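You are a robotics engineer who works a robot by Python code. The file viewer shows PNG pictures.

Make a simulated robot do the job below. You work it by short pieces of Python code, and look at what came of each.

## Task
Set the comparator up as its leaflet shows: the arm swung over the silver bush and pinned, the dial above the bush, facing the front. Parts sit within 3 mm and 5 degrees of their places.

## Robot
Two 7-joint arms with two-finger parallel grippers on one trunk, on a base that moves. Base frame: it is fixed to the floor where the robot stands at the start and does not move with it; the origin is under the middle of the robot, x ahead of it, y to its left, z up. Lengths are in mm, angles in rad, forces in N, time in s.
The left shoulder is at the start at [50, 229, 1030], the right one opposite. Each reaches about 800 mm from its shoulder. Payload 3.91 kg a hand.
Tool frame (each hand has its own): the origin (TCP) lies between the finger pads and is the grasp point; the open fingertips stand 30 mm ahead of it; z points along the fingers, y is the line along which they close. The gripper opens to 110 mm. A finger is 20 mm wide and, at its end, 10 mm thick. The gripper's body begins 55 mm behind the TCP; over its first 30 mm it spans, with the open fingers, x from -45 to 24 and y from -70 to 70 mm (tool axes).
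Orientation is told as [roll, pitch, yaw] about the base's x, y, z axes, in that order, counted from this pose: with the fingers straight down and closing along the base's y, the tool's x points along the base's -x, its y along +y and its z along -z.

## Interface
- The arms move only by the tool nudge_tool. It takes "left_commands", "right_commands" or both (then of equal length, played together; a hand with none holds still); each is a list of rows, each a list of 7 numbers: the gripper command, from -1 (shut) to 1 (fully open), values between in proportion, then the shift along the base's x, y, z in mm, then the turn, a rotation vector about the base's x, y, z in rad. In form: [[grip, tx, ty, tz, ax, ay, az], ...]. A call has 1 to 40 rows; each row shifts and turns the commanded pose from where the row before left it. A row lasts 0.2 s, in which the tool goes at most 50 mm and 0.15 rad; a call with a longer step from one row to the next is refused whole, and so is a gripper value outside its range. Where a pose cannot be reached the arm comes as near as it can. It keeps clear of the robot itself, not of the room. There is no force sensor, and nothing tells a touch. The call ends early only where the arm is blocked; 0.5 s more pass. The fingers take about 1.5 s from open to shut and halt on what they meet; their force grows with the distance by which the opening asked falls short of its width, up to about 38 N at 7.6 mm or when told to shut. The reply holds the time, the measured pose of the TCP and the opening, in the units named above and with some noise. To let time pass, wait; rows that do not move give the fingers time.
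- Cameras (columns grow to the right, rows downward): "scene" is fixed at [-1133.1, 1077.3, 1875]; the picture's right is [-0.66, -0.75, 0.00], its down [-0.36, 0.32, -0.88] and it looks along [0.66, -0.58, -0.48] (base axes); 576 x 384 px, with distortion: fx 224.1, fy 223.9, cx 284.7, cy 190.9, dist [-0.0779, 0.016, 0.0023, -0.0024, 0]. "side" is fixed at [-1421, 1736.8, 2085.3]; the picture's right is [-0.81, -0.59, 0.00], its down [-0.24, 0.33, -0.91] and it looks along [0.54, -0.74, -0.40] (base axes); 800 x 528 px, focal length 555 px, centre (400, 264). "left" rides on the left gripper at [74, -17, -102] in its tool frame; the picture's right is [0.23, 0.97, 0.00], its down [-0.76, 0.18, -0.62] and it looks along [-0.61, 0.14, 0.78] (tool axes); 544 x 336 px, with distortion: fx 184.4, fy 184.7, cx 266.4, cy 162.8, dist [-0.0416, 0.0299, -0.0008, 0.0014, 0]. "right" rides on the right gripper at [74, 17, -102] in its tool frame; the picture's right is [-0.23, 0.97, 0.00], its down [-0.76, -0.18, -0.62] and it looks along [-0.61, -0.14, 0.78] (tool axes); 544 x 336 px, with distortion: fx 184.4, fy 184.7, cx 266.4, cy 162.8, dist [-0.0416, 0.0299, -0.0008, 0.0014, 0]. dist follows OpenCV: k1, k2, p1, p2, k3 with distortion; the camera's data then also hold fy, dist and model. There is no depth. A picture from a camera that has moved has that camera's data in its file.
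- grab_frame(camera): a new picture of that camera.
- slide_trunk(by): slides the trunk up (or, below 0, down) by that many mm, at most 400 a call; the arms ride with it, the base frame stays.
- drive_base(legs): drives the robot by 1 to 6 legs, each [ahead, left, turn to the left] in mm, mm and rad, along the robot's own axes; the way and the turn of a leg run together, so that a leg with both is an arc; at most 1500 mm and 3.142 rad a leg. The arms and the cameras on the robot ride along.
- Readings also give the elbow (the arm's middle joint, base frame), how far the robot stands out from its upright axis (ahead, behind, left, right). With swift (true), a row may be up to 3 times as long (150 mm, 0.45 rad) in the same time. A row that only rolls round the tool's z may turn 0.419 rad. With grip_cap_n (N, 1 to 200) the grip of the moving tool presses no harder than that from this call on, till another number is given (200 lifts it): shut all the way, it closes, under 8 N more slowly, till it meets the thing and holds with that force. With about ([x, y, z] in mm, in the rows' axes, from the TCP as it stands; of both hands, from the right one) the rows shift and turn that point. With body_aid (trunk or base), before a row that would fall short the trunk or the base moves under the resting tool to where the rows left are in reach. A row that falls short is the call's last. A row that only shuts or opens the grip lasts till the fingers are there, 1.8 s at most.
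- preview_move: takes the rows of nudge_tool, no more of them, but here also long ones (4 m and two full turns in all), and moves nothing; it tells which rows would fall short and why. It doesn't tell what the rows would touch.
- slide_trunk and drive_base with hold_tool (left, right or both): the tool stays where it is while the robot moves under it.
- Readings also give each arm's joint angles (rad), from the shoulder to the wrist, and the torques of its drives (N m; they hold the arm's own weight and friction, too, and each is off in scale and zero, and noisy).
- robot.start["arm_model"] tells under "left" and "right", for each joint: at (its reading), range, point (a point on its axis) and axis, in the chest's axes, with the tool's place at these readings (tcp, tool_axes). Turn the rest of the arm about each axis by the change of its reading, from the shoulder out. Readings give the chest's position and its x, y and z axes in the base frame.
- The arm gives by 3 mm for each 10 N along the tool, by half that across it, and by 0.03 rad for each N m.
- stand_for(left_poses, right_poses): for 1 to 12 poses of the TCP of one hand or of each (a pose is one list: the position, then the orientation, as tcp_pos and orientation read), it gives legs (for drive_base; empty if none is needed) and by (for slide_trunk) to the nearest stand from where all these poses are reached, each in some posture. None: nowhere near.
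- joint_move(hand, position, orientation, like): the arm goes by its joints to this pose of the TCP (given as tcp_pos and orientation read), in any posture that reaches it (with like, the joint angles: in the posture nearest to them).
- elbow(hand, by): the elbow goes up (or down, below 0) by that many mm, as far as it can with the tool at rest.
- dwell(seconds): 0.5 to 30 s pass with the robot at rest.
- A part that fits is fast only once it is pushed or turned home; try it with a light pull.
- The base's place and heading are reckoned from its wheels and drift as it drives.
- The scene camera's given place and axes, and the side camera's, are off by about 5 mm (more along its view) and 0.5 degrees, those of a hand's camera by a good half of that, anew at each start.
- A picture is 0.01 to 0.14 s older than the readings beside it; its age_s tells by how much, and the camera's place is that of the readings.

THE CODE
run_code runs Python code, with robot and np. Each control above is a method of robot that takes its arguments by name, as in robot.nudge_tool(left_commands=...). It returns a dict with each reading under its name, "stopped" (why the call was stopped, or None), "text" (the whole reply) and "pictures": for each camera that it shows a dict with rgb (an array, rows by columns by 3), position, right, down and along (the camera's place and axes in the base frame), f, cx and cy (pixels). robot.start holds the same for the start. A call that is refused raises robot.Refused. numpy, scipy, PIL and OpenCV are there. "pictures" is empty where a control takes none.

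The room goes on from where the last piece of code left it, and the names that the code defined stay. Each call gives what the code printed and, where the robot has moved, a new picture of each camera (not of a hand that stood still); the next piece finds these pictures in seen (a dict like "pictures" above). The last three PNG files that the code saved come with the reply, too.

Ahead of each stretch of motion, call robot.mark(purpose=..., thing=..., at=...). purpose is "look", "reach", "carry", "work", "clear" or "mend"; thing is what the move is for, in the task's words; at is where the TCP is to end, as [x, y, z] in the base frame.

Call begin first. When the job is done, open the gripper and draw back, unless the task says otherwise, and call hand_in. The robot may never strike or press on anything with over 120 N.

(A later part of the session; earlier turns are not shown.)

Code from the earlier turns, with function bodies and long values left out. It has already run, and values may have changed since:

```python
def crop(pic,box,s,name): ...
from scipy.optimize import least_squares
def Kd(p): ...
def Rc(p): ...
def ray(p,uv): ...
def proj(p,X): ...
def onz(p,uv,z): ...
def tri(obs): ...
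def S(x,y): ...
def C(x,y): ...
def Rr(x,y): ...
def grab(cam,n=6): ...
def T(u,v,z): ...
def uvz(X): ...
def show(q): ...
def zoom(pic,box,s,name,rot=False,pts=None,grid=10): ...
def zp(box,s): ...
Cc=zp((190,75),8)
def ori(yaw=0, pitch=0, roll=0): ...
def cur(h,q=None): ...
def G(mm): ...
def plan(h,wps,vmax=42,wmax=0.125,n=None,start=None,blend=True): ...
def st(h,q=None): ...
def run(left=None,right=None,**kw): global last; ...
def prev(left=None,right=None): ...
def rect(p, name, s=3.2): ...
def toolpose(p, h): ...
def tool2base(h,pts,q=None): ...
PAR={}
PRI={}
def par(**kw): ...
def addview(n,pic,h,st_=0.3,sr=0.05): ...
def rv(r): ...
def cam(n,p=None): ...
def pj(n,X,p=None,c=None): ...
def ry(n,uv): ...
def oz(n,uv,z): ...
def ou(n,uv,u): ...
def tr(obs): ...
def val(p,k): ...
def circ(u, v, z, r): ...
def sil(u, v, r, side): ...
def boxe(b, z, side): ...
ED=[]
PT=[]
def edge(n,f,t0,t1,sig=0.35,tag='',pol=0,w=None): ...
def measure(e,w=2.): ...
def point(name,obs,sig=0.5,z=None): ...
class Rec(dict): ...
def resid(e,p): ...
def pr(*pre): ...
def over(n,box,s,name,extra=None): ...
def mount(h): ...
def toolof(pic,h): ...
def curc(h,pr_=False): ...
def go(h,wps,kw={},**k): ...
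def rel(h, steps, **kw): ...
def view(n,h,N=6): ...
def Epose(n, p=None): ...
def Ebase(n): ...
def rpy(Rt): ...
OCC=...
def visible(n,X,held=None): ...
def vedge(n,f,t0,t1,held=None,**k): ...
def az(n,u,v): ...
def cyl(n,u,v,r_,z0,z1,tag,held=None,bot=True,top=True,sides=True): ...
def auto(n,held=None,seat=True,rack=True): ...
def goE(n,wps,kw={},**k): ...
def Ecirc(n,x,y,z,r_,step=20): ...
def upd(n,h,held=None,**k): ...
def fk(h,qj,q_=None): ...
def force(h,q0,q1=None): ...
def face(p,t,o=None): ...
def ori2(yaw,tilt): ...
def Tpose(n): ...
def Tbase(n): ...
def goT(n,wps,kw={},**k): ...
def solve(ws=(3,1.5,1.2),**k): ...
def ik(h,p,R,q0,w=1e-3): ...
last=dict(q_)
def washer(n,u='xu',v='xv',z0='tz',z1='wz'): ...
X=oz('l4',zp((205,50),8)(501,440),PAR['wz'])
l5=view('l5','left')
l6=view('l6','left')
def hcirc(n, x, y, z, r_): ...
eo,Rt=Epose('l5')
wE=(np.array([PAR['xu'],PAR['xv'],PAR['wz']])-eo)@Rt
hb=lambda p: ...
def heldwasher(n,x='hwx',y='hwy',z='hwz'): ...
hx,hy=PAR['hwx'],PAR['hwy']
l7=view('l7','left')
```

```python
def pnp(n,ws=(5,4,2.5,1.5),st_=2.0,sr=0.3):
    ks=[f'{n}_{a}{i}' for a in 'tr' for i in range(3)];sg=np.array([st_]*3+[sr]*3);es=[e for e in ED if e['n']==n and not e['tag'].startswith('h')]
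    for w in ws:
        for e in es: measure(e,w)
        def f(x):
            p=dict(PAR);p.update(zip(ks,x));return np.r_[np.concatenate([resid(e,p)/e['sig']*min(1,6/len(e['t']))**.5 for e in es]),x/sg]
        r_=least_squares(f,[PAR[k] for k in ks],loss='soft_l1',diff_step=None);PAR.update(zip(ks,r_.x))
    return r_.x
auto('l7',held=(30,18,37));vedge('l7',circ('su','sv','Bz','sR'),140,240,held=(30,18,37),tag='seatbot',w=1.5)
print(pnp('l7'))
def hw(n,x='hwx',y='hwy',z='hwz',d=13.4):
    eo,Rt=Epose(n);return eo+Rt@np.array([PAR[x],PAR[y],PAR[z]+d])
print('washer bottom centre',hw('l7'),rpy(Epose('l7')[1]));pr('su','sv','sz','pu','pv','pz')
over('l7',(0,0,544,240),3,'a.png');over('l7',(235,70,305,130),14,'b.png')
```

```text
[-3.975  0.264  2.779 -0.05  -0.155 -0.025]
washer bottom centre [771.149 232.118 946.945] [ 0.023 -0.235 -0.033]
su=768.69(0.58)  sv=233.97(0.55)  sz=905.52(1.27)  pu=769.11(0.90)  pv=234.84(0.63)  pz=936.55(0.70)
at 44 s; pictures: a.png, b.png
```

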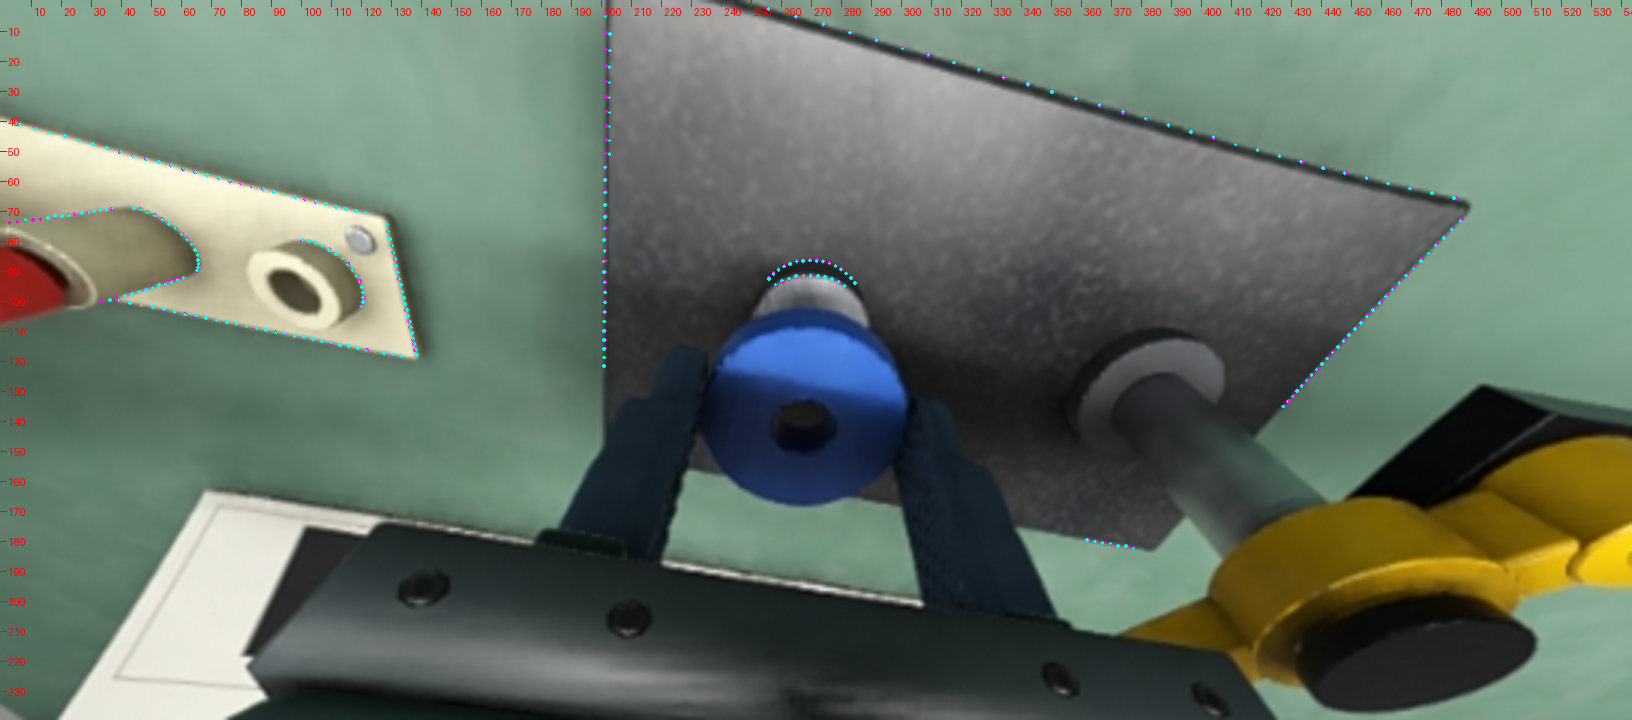

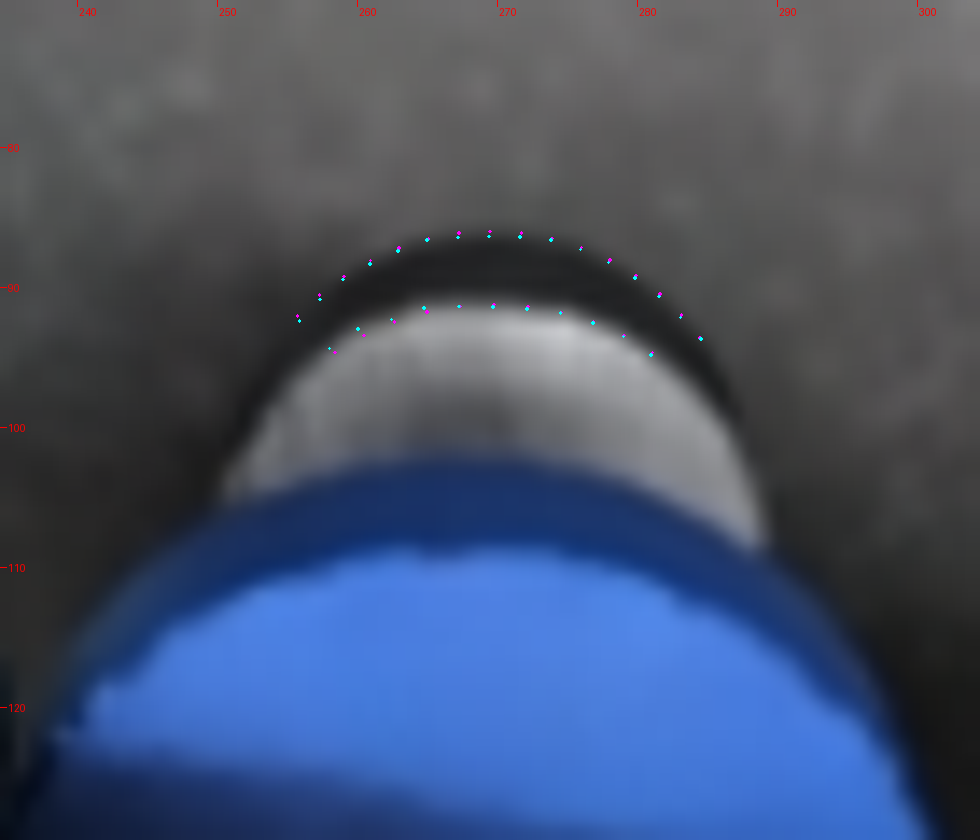

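```python
def loose(n,st_=2.0,sr=0.2):
    for i in range(3): PRI[f'{n}_t{i}']=(0,st_);PRI[f'{n}_r{i}']=(0,sr)
loose('l7');loose('l1',1.5,.15);loose('r1',1.5,.15);loose('r2',1.5,.15)
solve((1.5,1.2,1.2));pr('m');pr('su','sv','sz','pu','pv','pz','l7','hw','tz','wz')
w_=hw('l7');d=np.array([PAR['pu'],PAR['pv'],PAR['pz']+2.5])-w_;print(w_,d)
assert np.hypot(*d[:2])<4.5 and -10<d[2]<-6
rel('left',[(42,d[0]*.6,d[1]*.6,d[2]*.4),(42,d[0]*.4,d[1]*.4,d[2]*.6)])
def upd2(n,h,prevn=None,held=None,seatbot=False,**k):
    view(n,h);loose(n)
    if prevn:
        for a in 'tr':
            for i in range(3): PAR[f'{n}_{a}{i}']=PAR[f'{prevn}_{a}{i}']
    auto(n,held=held,**k)
    if seatbot: vedge(n,circ('su','sv','Bz','sR'),140,240,held=held,tag='seatbot',w=1.5)
    x=pnp(n,ws=(3,2,1.5,1.2));eo,Rt=Epose(n);print(n,'E',eo.round(2),rpy(Rt).round(2),x.round(2));return eo,Rt
upd2('l8','left','l7',(30,18,37),True);print('washer bottom',hw('l8'),'peg top',PAR['pu'],PAR['pv'],PAR['pz'])
over('l8',(235,80,305,160),13,'a.png',extra=circ('pu','pv','pz',7.5)(PAR,np.arange(0,360,20)))
```

```text
mlt0=-0.20(1.04)  mlr0=-0.06(0.13)  mlt1=-0.14(1.16)  mlr1=0.12(0.12)  mlt2=-0.97(1.37)  mlr2=-0.16(0.12)  mrt0=0.38(0.55)  mrr0=0.07(0.07)  mrt1=-0.87(0.91)  mrr1=0.10(0.07)  mrt2=-1.83(1.14)  mrr2=0.11(0.09)
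tz=851.39(1.39)  su=768.66(0.58)  sv=233.94(0.56)  sz=905.65(1.38)  wz=864.51(1.39)  hwx=-1.44(0.18)  hwy=1.14(0.12)  hwz=21.10(0.28)  pu=769.15(0.93)  pv=234.79(0.63)  pz=936.55(0.70)  l7_t0=-2.53(0.94)  l7_r0=-0.00(0.14)  l7_t1=-0.16(0.93)  l7_r1=-0.03(0.12)  l7_t2=2.08(0.85)  l7_r2=-0.00(0.12)
[771.033 232.373 947.047] [-1.883  2.42  -7.997]
left t 44.3 uvz [766.6 235.2 973.4] rpy(table) [-0.17 -0.46  0.02] open 53.3 stopped None 
   q [1.592, -0.005, -1.819, 1.351, 1.641, -1.33, 1.337] tau [18.69, -0.29, 4.99, -0.96, 0.03, 0.0, -0.04]
left by camera [768.21 234.28 973.93] [-0.11 -0.36  0.09]
l8 E [768.42 234.36 972.93] [-0.04 -0.37 -0.05] [ 0.3  -0.36  1.89  0.08 -0.09  0.01]
washer bottom [770.081 235.47  938.44 ] peg top 769.1494886226761 234.79309545362682 936.5494453288429
at 44 s; pictures: scene, left, side, a.png
```

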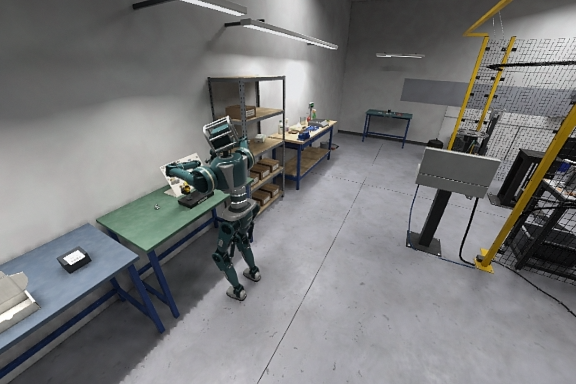

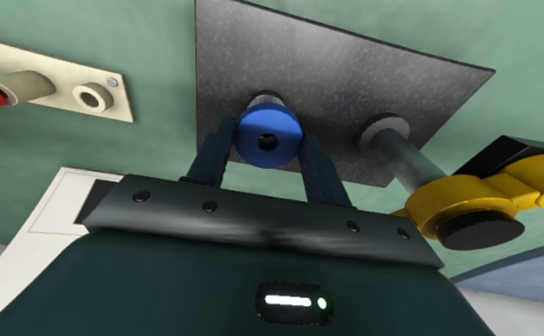

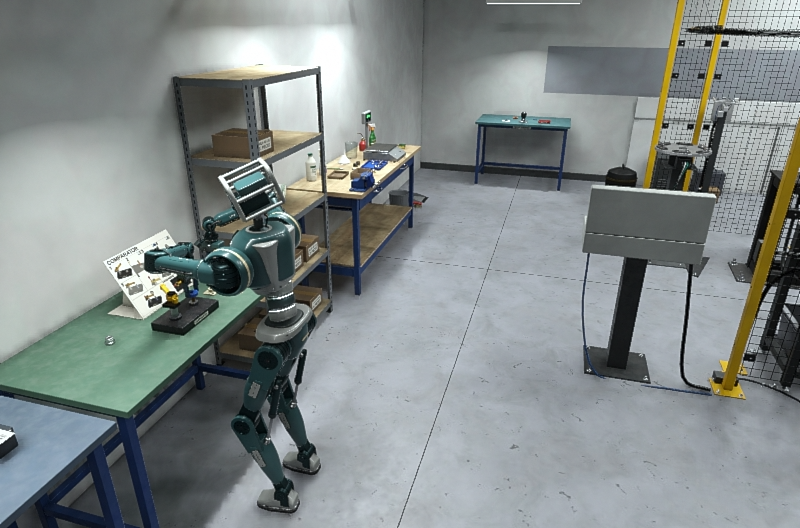

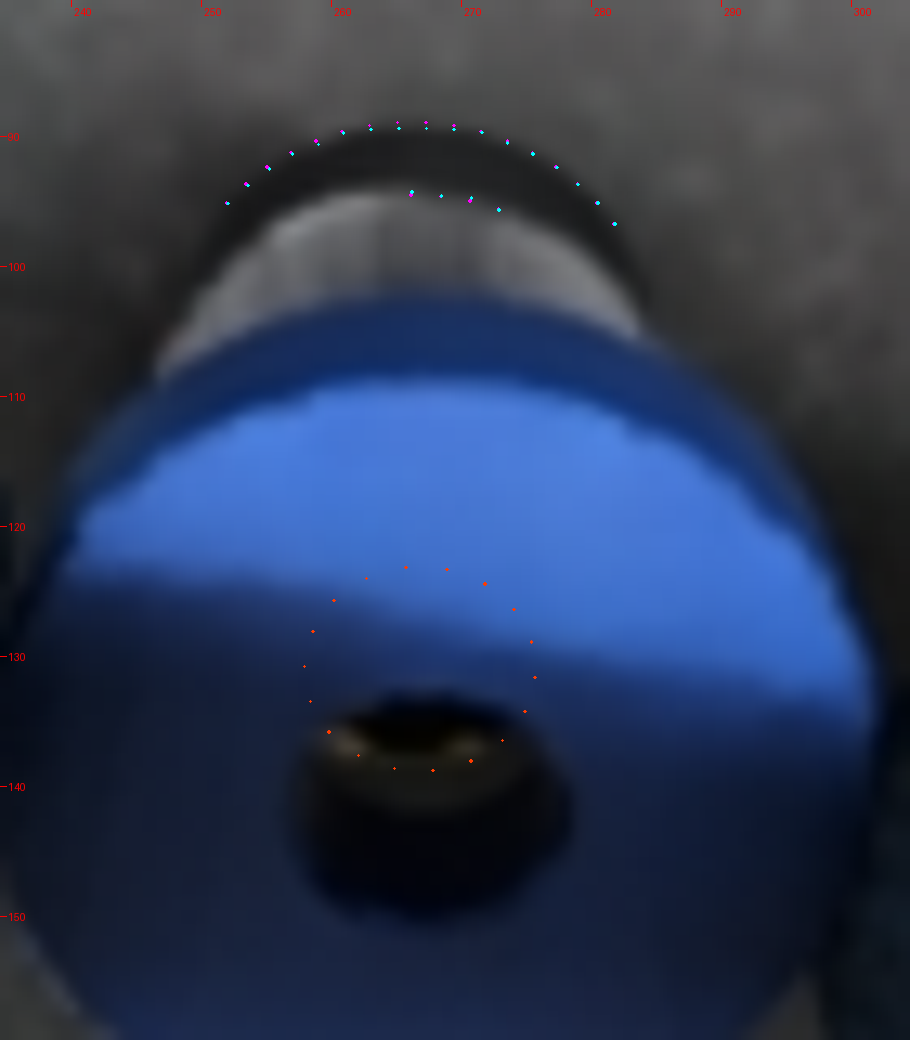

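```python
qa=dict(last)
rel('left',[(42,-1.2,-1.0,-0.3),(42,0,0,-1.7),(42,0,0,-2.5),(42,0,0,-3)])
print('F',force('left',qa))
upd2('l9','left','l8',(30,18,37),True);print('washer bottom',hw('l9'))
over('l9',(225,80,310,175),11,'a.png',extra=np.vstack([circ('pu','pv','pz',7.5)(PAR,np.arange(0,360,20)),hcirc('l9','hwx','hwy','hwz','wR')(PAR,np.arange(0,360,15))]))
```

```text
left t 45.6 uvz [766.5 233.6 964.9] rpy(table) [-0.17 -0.46  0.02] open 53.3 stopped None 
   q [1.58, -0.009, -1.827, 1.349, 1.63, -1.319, 1.342] tau [18.45, -0.25, 4.99, -0.79, 0.03, -0.04, -0.05]
left by camera [766.99 233.8  966.73] [-0.04 -0.5   0.03]
F [-0.2  0.1 -0.2]
l9 E [766.66 233.96 965.57] [-0.03 -0.39 -0.08] [ 0.52 -0.58  1.71 -0.04 -0.08  0.05]
washer bottom [768.338 235.08  931.074]
at 46 s; pictures: scene, left, side, a.png
```

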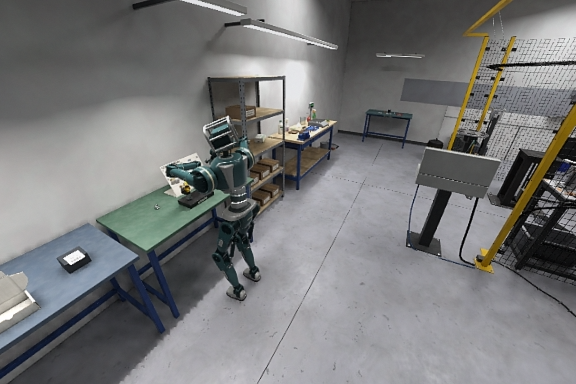

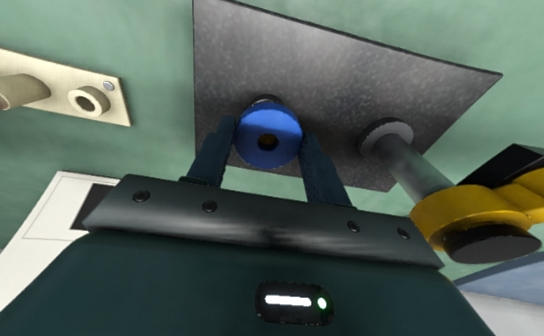

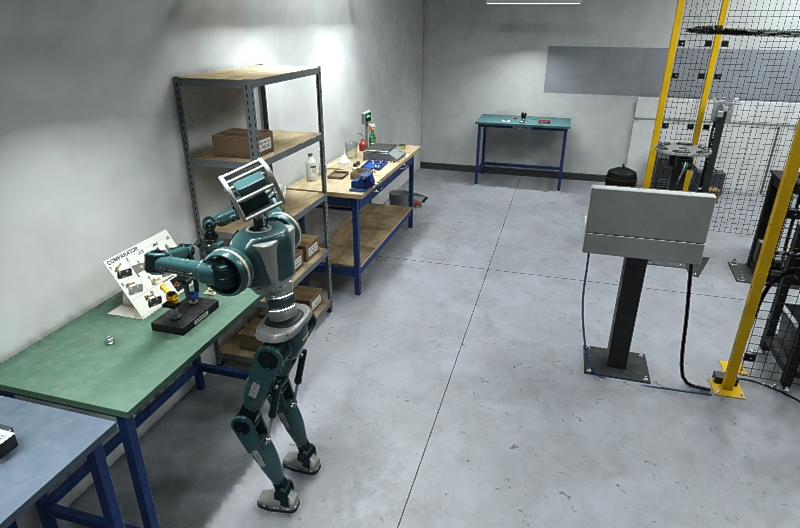

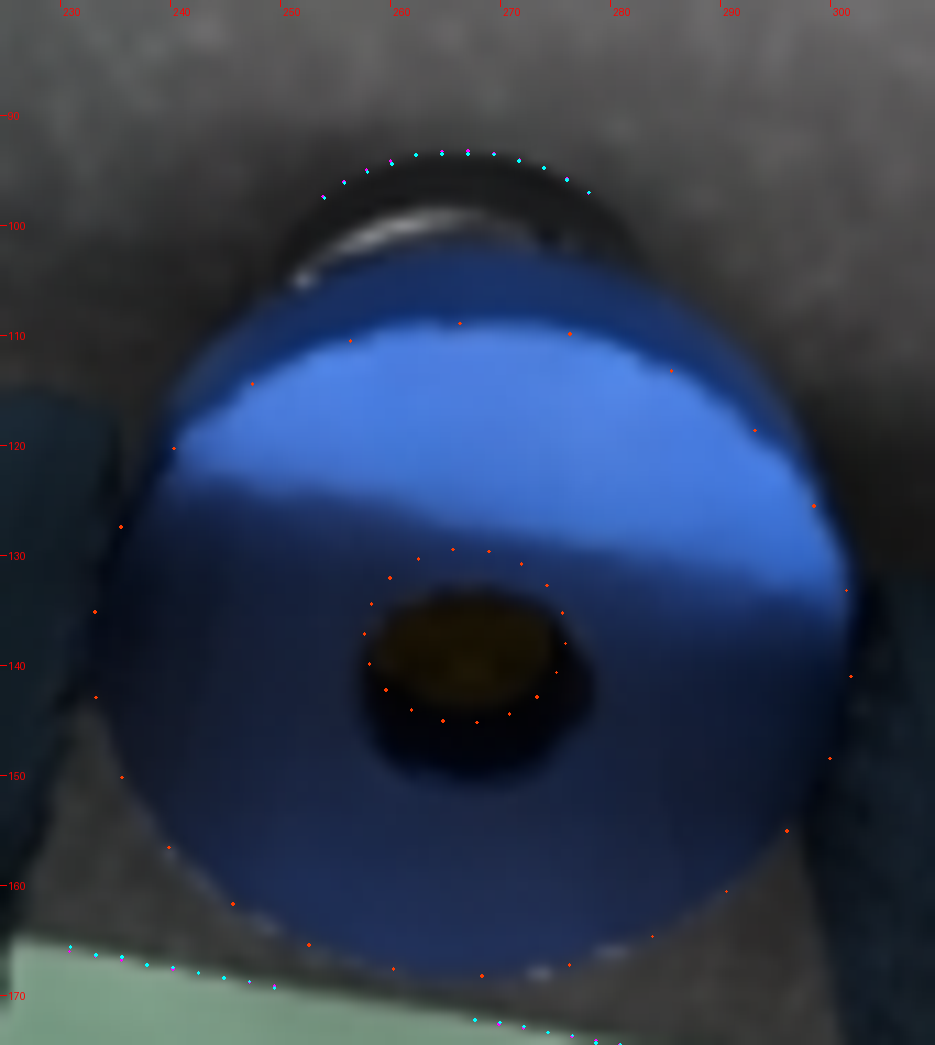

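```python
rel('left',[(42,0.2,-0.6,-4),(42,0.1,-0.4,-6),(42,0,0,-6),(42,0,0,-6),(42,0,0,-4),(42,0,0,-2.5)])
print('F',force('left',qa))
upd2('l10','left','l9',(30,18,37));print('washer bottom',hw('l10'),PAR['sz'])
over('l10',(225,80,310,175),11,'a.png',extra=np.vstack([circ('su','sv','pz',7.5)(PAR,np.arange(0,360,20)),hcirc('l10','hwx','hwy','hwz','wR')(PAR,np.arange(0,360,15))]))
```

```text
left t 46.9 uvz [766.5 234.  940.1] rpy(table) [ 0.17 -0.4   0.2 ] open 53.3 stopped None 
   q [1.529, -0.028, -1.85, 1.312, 1.595, -1.293, 1.335] tau [15.54, -1.43, 4.29, -0.56, -0.01, 0.43, -0.07]
left by camera [767.38 232.83 940.78] [ 0.24 -0.4   0.14]
F [ 0.1 -2.5 -6.4]
l10 E [766.89 232.11 939.91] [ 0.26 -0.47 -0.04] [-0.17 -1.08  1.24  0.14 -0.02  0.02]
washer bottom [768.612 233.399 905.432] 905.648404197139
at 47 s; pictures: scene, left, side, a.png
```

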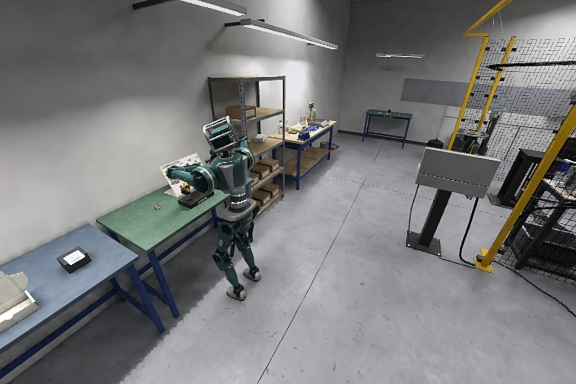

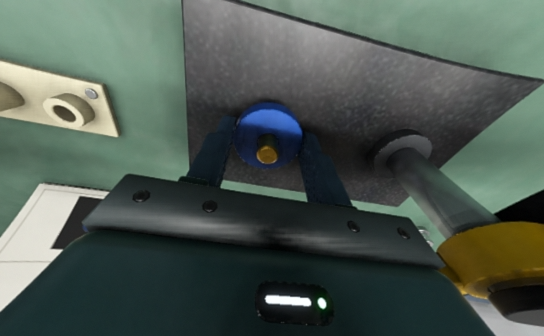

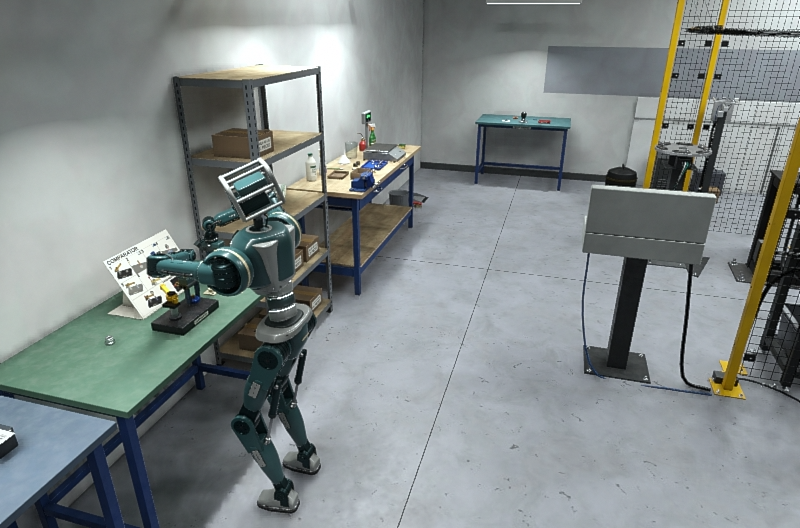

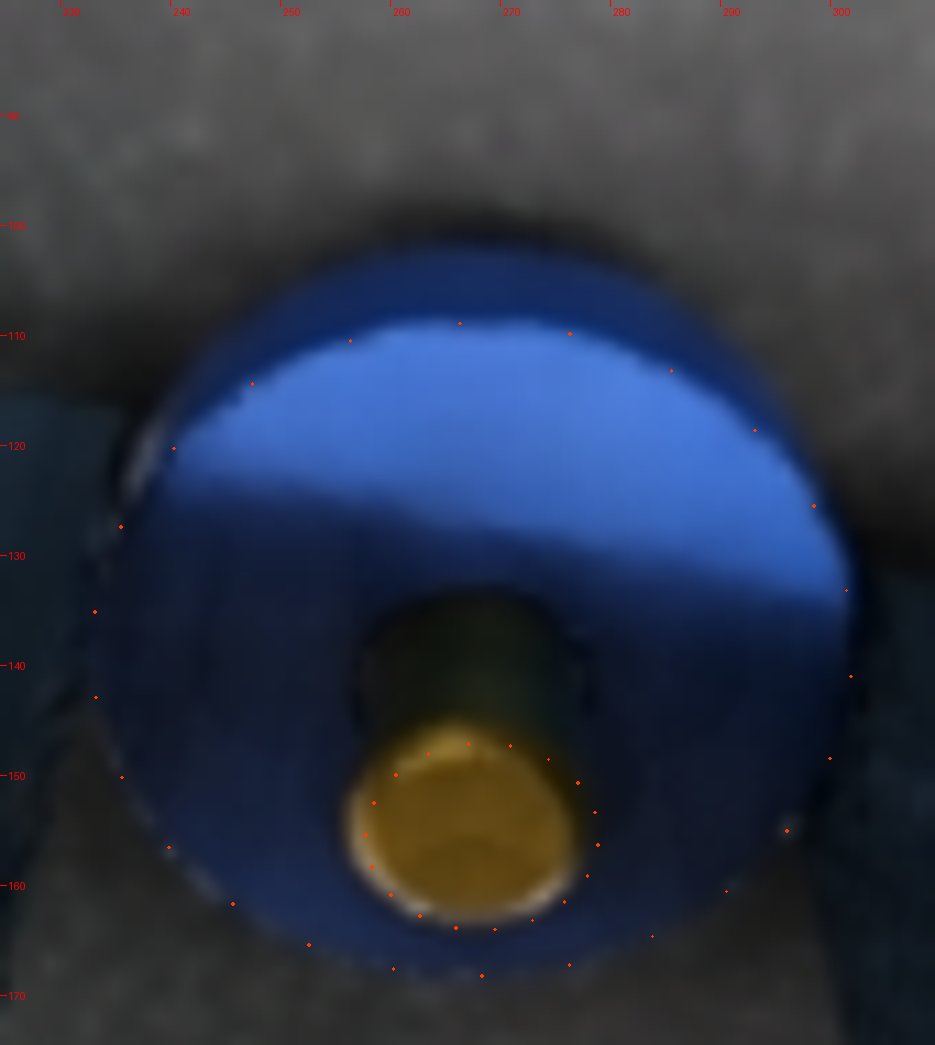

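```python
robot.mark(purpose='clear',thing='blue washer',at=list(T(767,233,1005)))
rel('left',[(42,0,0.5,2),(68,0,0,0),(68,0,0,12),(68,0,0,26),(68,0,0,26)])
OCC['wash']=('c','su','sv',27.5,'sz',919.2)
upd2('l11','left','l10',seat=False)
X,e=tr([('l1',Cc(158,790)),('l5',zp((10,215),12)(388,520))]);print('bush top',X,e)
over('l11',(225,55,310,140),12,'a.png',extra=np.vstack([circ('su','sv','pz',7.5)(PAR,np.arange(0,360,20)),circ('su','sv',lambda p:p['sz']+13.2,'wR')(PAR,np.arange(0,360,15))]))
assert np.hypot(X[0]-943,X[1]-565)<15
robot.mark(purpose='reach',thing='silver bush',at=list(T(X[0],X[1],896)))
rows=plan('left',[(T(768,245,1055),ori(),64),(T(785,340,1075),ori(),62),(T(830,470,1070),ori(),60),(T(X[0]-15,X[1]-5,1010),ori(),60),(T(X[0],X[1],960),ori(),60)],start=Ebase('l11'))
pv_=robot.preview_move(left_commands=rows)['text'];print(pv_);assert 'every row' in pv_
run(left=rows)
l12=view('l12','left');loose('l12',1.2,.15)
zoom(l12,(225,70,310,155),12,'b.png')
```

```text
left t 48.6 uvz [ 765.6  233.7 1005.2] rpy(table) [ 0.23 -0.34  0.14] open 68.2 stopped None 
   q [1.639, 0.0, -1.775, 1.368, 1.672, -1.386, 1.344] tau [18.16, 0.84, 4.75, -0.93, 0.06, -0.05, -0.05]
left by camera [ 767.75  233.61 1005.78] [ 0.19 -0.41  0.08]
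l11 E [ 766.49  232.98 1003.96] [ 0.16 -0.34 -0.04] [ 0.07 -1.92  1.53 -0.01 -0.03  0.07]
bush top [943.267 564.756 877.631] [array([-0., -0.]), array([0., 0.])]
every row is in reach
left t 51.8 uvz [944.6 565.1 960.4] rpy(table) [-0.    0.17  0.14] open 60.7 stopped None 
   q [1.506, 0.41, -1.759, 0.752, 1.691, -1.382, 0.328] tau [22.1, 0.68, 3.02, -0.59, -0.05, 0.06, 0.06]
at 52 s; pictures: scene, left, side, a.png, b.png
```

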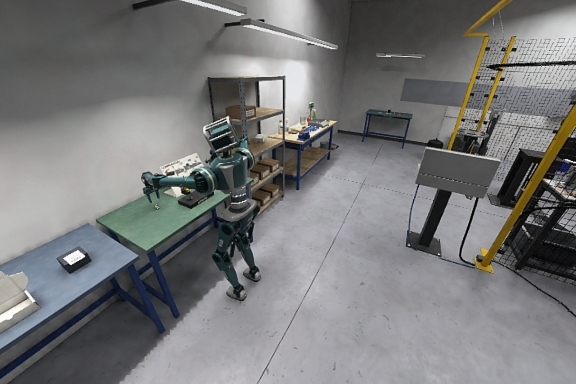

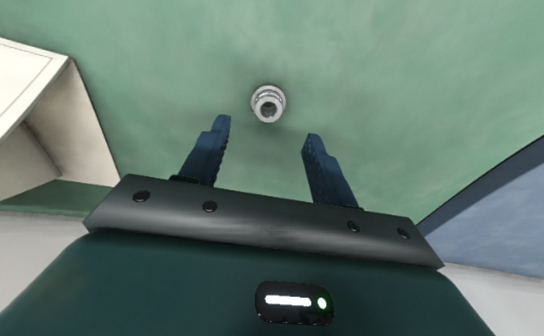

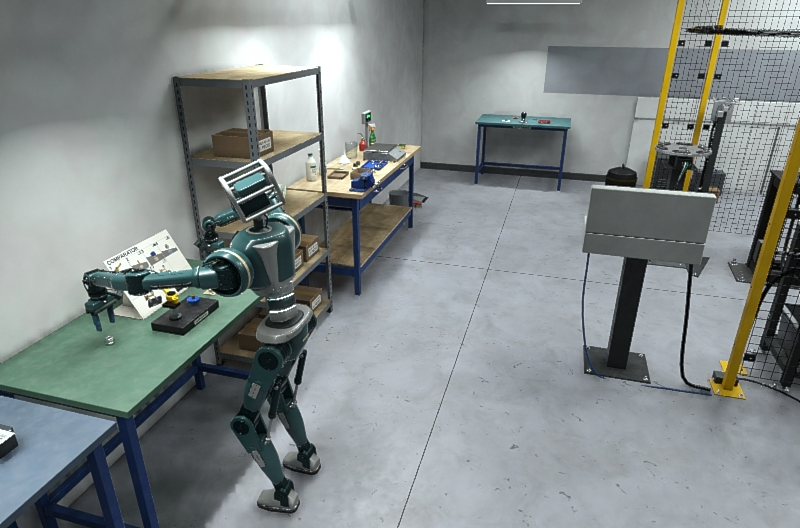

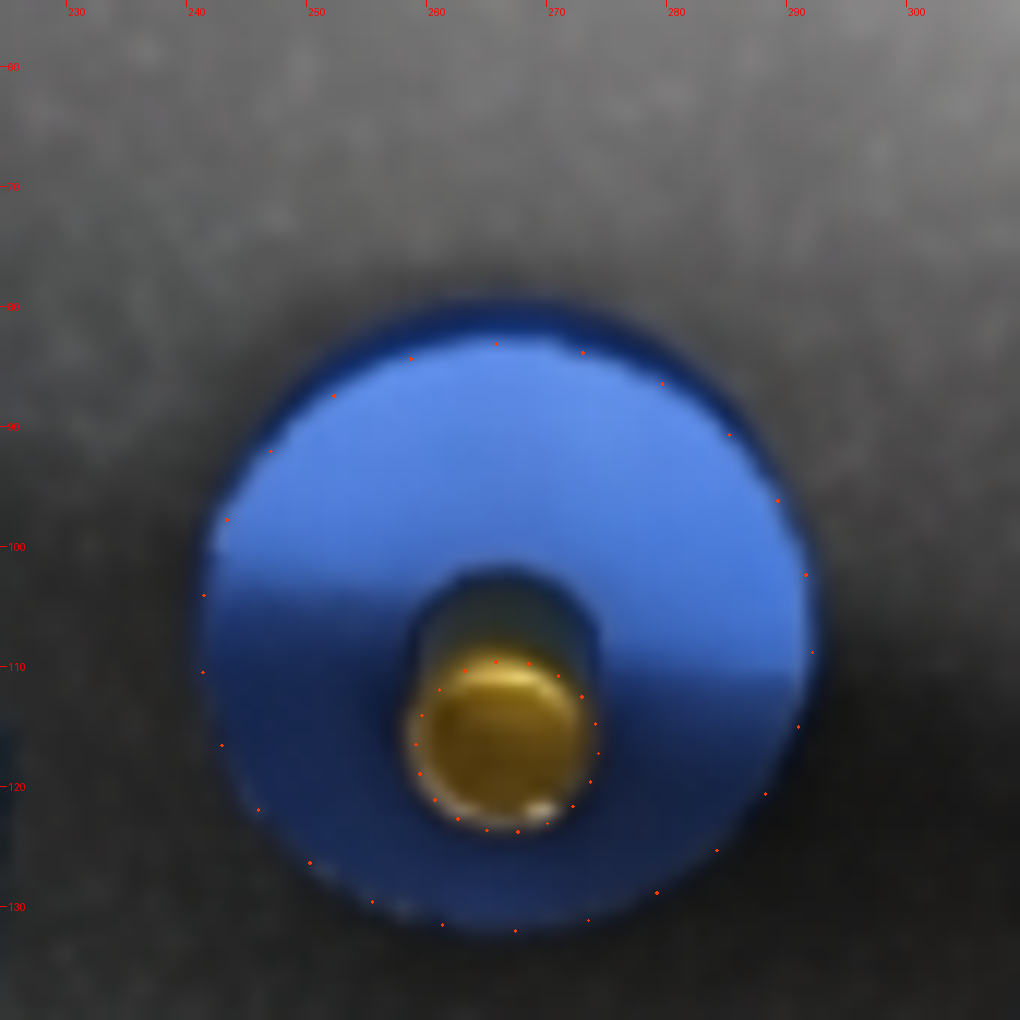

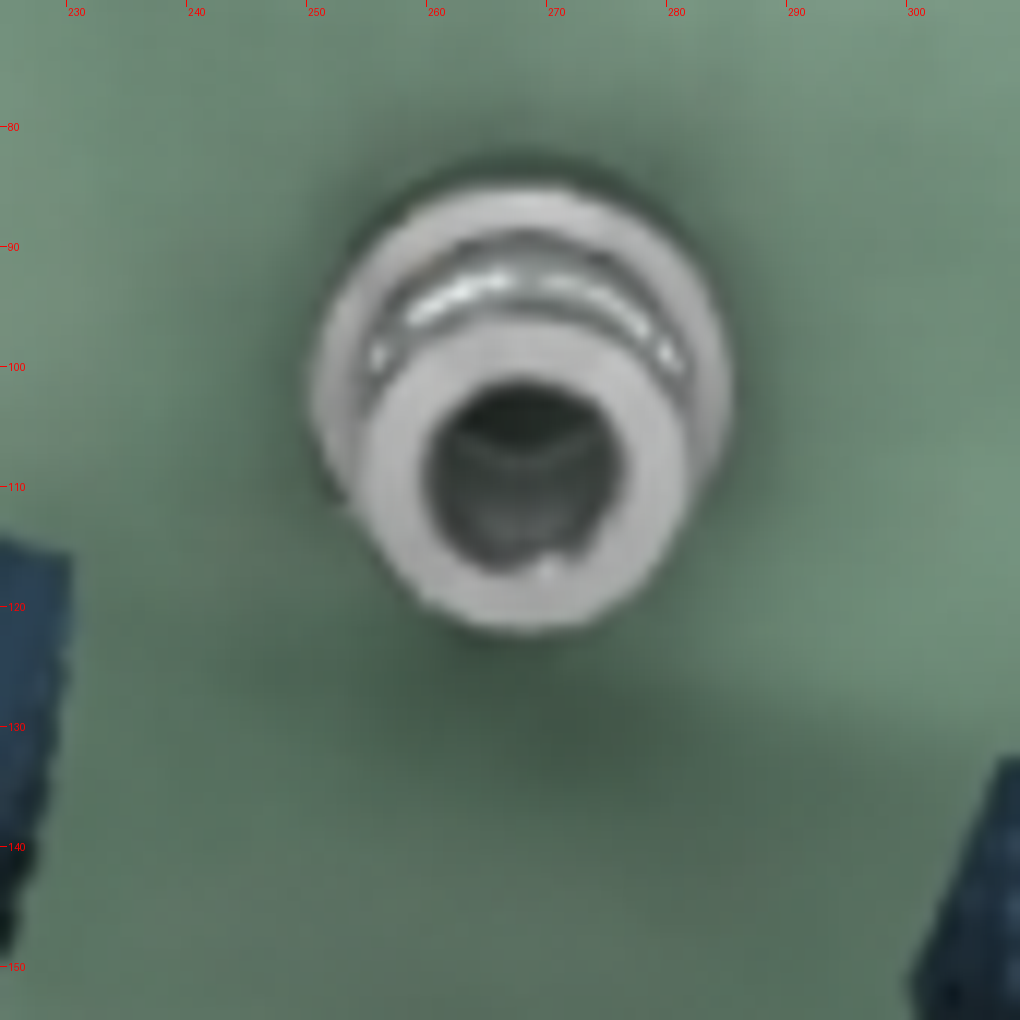

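```python
Q=zp((225,70),12)
X=oz('l12',Q(524,478),878.5);print(X)
par(bu=X[0],bv=X[1],bz=878.5,bR=14,br=8.4,bF=19.5,bfz=858.5)
def bush(n,u='bu',v='bv',z='bz',fz='bfz',full=True):
    a=az(n,u,v);vedge(n,circ(u,v,z,'bR'),a+95,a+265,tag='btop');vedge(n,circ(u,v,z,'br'),0,350,tag='bhole');vedge(n,circ(u,v,fz,'bF'),a-100,a+100,tag='bfl',w=2)
    vedge(n,circ(u,v,z,'bR'),a-50,a+50,tag='btop',w=1.3)
bush('l12')
PT.append(dict(n='l1',f=lambda p:np.array([p['bu'],p['bv'],p['bz']]),uv=np.array(Cc(158,790)),sig=.4,tag='b'))
PT.append(dict(n='l5',f=lambda p:np.array([p['bu'],p['bv'],p['bz']]),uv=np.array(zp((10,215),12)(388,520)),sig=.5,tag='b'))
a=az('l5','bu','bv');edge('l5',circ('bu','bv','tz','bF'),a-35,a+55,tag='bbot')
vedge('l12',boxe('T','tz','L'),-.98,.98,tag='TL',sig=.6)
par(p2u=PAR['su'],p2v=PAR['sv']);edge('l11',circ('p2u','p2v','pz',7.55),-100,100,tag='peg3')
solve((2,1.5,1.2));pr('b','tz','l12','p2','su','sv')
print(Tpose('l12')[0],Epose('l12')[0],uvz(cur('left')[0]))
over('l12',(235,75,300,130),14,'a.png');over('l5',(10,215,90,275),12,'b.png',extra=np.vstack([circ('bu','bv',z_,r_)(PAR,np.arange(0,360,10)) for z_,r_ in (('bz','bR'),('bfz','bF'))]))
```

```text
[941.831 566.068 878.5  ]
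tz=851.38(1.33)  su=768.75(0.57)  sv=234.08(0.55)  l12_t0=-0.30(0.89)  l12_r0=-0.02(0.13)  l12_t1=-0.13(0.86)  l12_r1=0.05(0.13)  l12_t2=0.41(0.93)  l12_r2=0.02(0.14)  bu=942.24(1.23)  bv=565.69(1.10)  bz=878.21(1.42)  bR=14.05(0.14)  br=8.80(0.18)  bF=19.52(0.25)  bfz=859.77(1.87)  p2u=768.45(0.91)  p2v=233.50(0.62)
[942.852 564.528 960.813] [942.26  564.056 960.926] [944.579 565.146 960.4  ]
at 52 s; pictures: a.png, b.png
```

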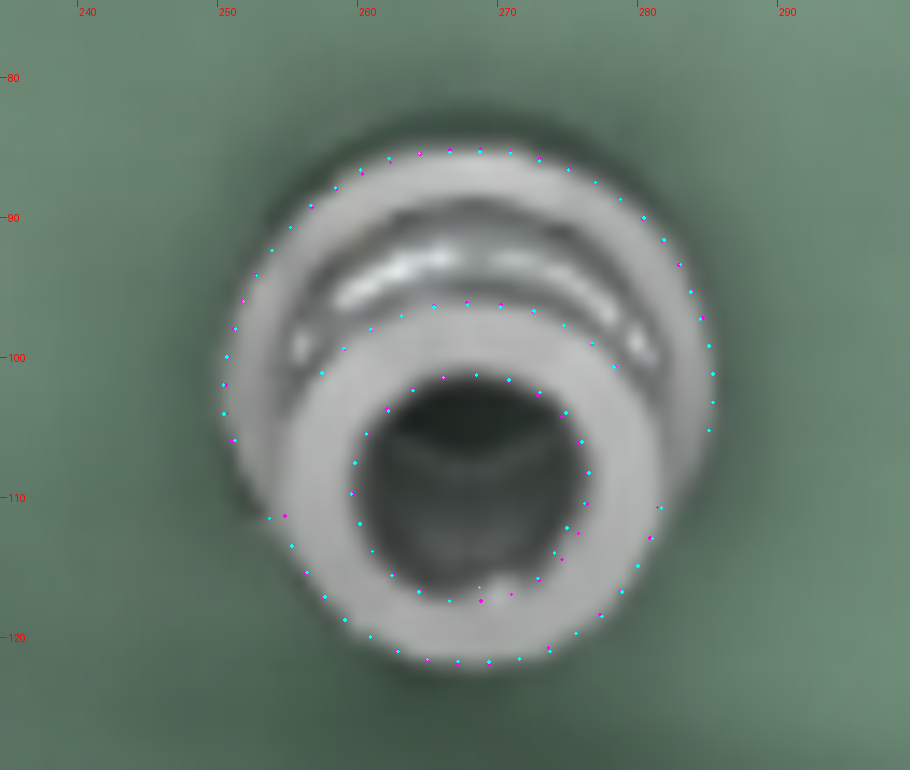

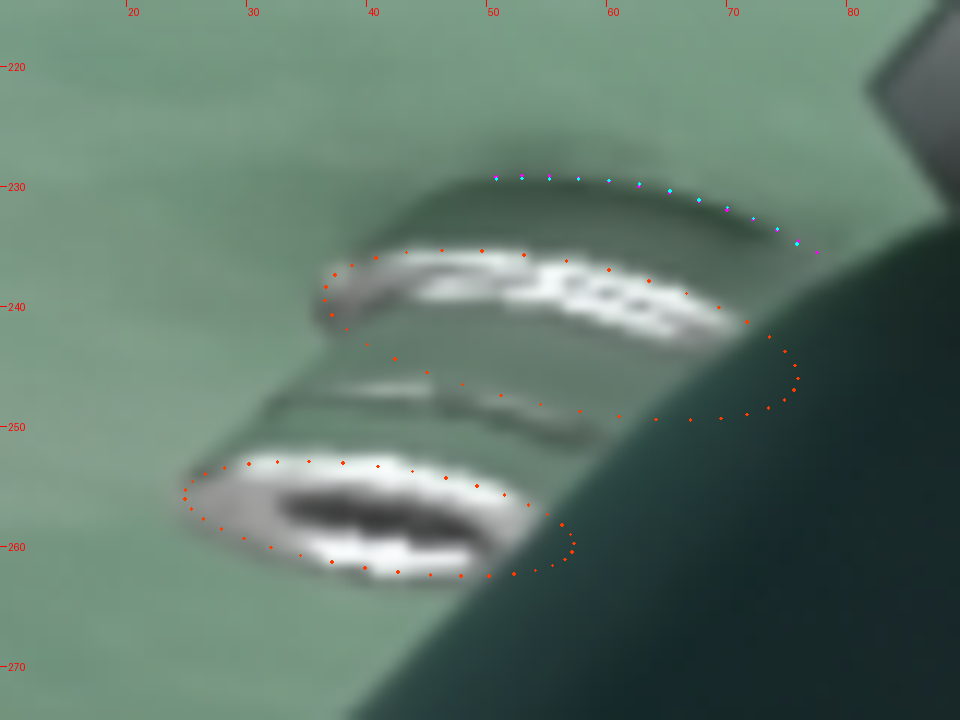

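```python
goT('l12',[(T(PAR['bu'],PAR['bv'],PAR['tz']+41.5),ori(),60)],vmax=14)
l13=view('l13','left');loose('l13',1.2,.15)
zoom(l13,(215,85,320,185),10,'a.png',pts=pj('l13',np.vstack([circ('bu','bv',z_,r_)(PAR,np.arange(0,360,15)) for z_,r_ in (('bz','bR'),('bfz','bF'))])));print(Tpose('l13')[0])
```

```text
left t 53.6 uvz [942.7 566.6 891. ] rpy(table) [-0.06  0.06  0.2 ] open 60.7 stopped None 
   q [1.381, 0.337, -1.78, 0.602, 1.696, -1.271, 0.257] tau [21.44, 0.49, 2.73, -0.75, -0.02, 0.02, 0.01]
[944.569 566.492 892.324]
at 54 s; pictures: scene, left, side, a.png
```

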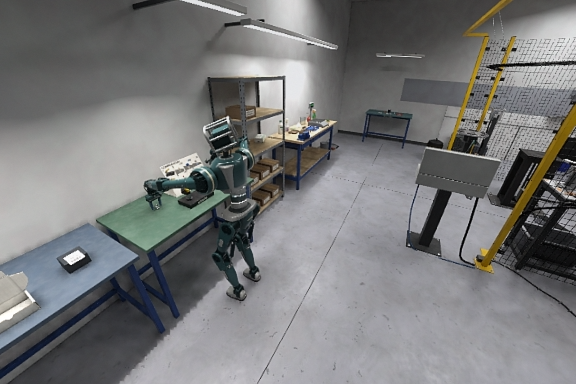

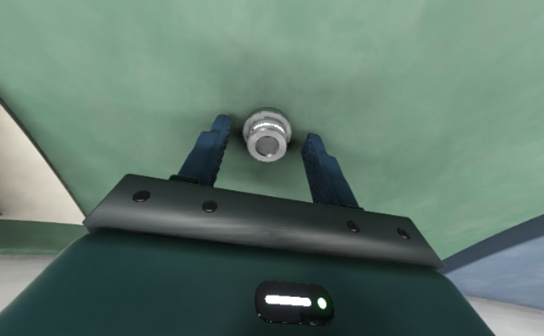

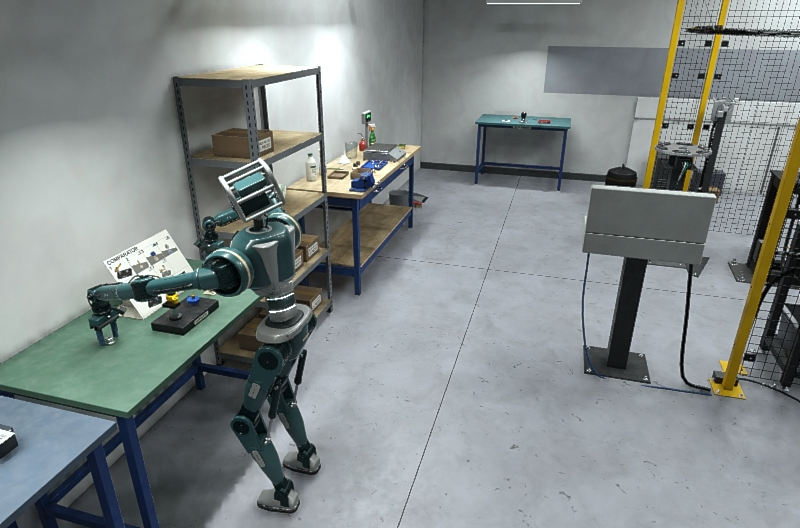

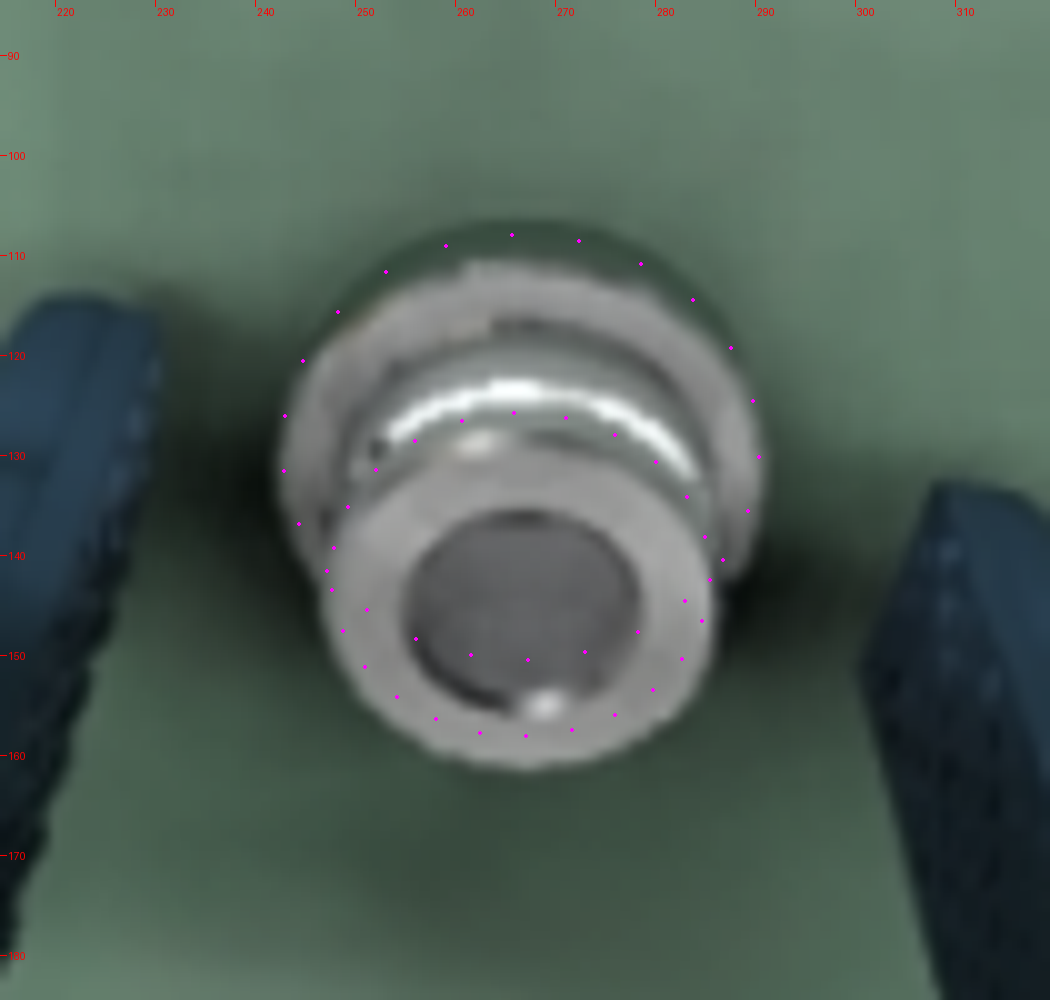

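```python
def shift_to(n,X,uv):
    o,R=cam(n);d=(X-o)@R.T;e=(np.array(uv)-pj(n,X)[0])*d[2]/184.5;PAR[n+'_t0']-=e[0];PAR[n+'_t1']-=e[1]
shift_to('l13',np.array([PAR['bu'],PAR['bv'],PAR['bz']]),zp((215,85),10)(521,612))
bush('l13');a=az('l13','bu','bv');edge('l13',circ('bu','bv','tz','bF'),a-45,a+45,tag='bbot',w=1.5);vedge('l13',boxe('T','tz','L'),-.98,.98,tag='TL',sig=.6)
solve((2,1.5,1.2));pr('b','tz','l13','l12')
eo,Rt=Epose('l13');bE=(np.array([PAR['bu'],PAR['bv'],PAR['bz']])-eo)@Rt;print(eo,rpy(Rt),Tpose('l13')[0],'bush top in hand',bE)
over('l13',(215,85,320,185),10,'a.png')
```

```text
tz=851.48(1.33)  l12_t0=-0.06(0.76)  l12_r0=-0.01(0.13)  l12_t1=0.57(0.77)  l12_r1=0.10(0.12)  l12_t2=0.52(0.82)  l12_r2=0.06(0.14)  bu=942.68(1.12)  bv=565.89(1.02)  bz=879.08(1.37)  bR=14.02(0.10)  br=8.96(0.11)  bF=19.62(0.18)  bfz=860.97(1.43)  l13_t0=-0.29(0.73)  l13_r0=0.02(0.13)  l13_t1=-1.60(0.70)  l13_r1=-0.09(0.12)  l13_t2=0.41(0.75)  l13_r2=-0.07(0.14)
[942.998 565.724 891.119] [ 0.018  0.041 -0.095] [943.647 566.188 891.028] bush top in hand [ 0.314  0.162 12.037]
at 54 s; pictures: a.png
```

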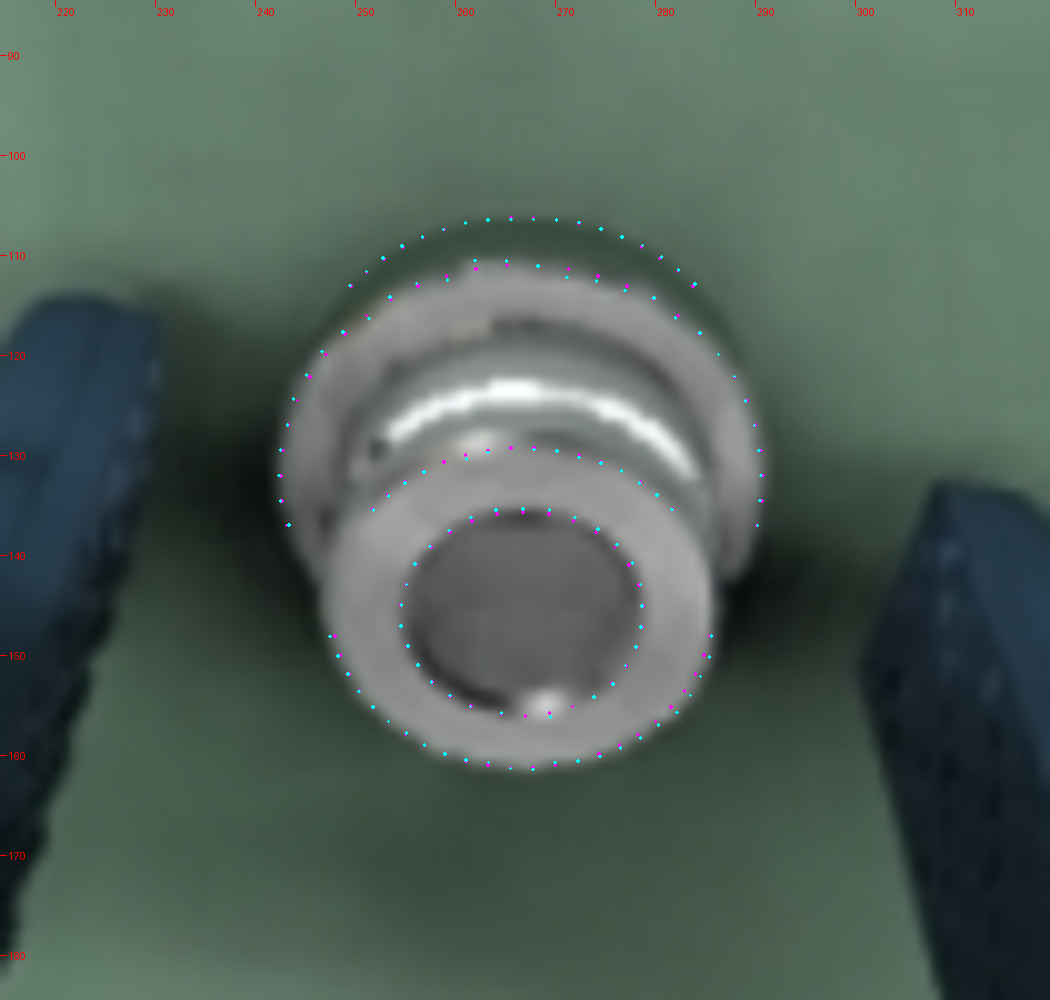

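```python
rel('left',[(48,0,0,2),(36,0,0,0),(18,0,0,0),(18,0,0,0)])
l14=view('l14','left');loose('l14',1.2,.15)
zoom(l14,(215,85,320,185),10,'a.png')
```

```text
left t 54.9 uvz [941.7 567.8 893.9] rpy(table) [-0.11  0.06  0.08] open 28.9 stopped None 
   q [1.386, 0.346, -1.78, 0.618, 1.695, -1.272, 0.262] tau [21.58, 0.87, 2.73, -1.04, -0.01, -0.03, -0.03]
left by camera [942.96 566.4  893.27] [-0.04  0.02  0.08]
at 55 s; pictures: scene, left, side, a.png
```

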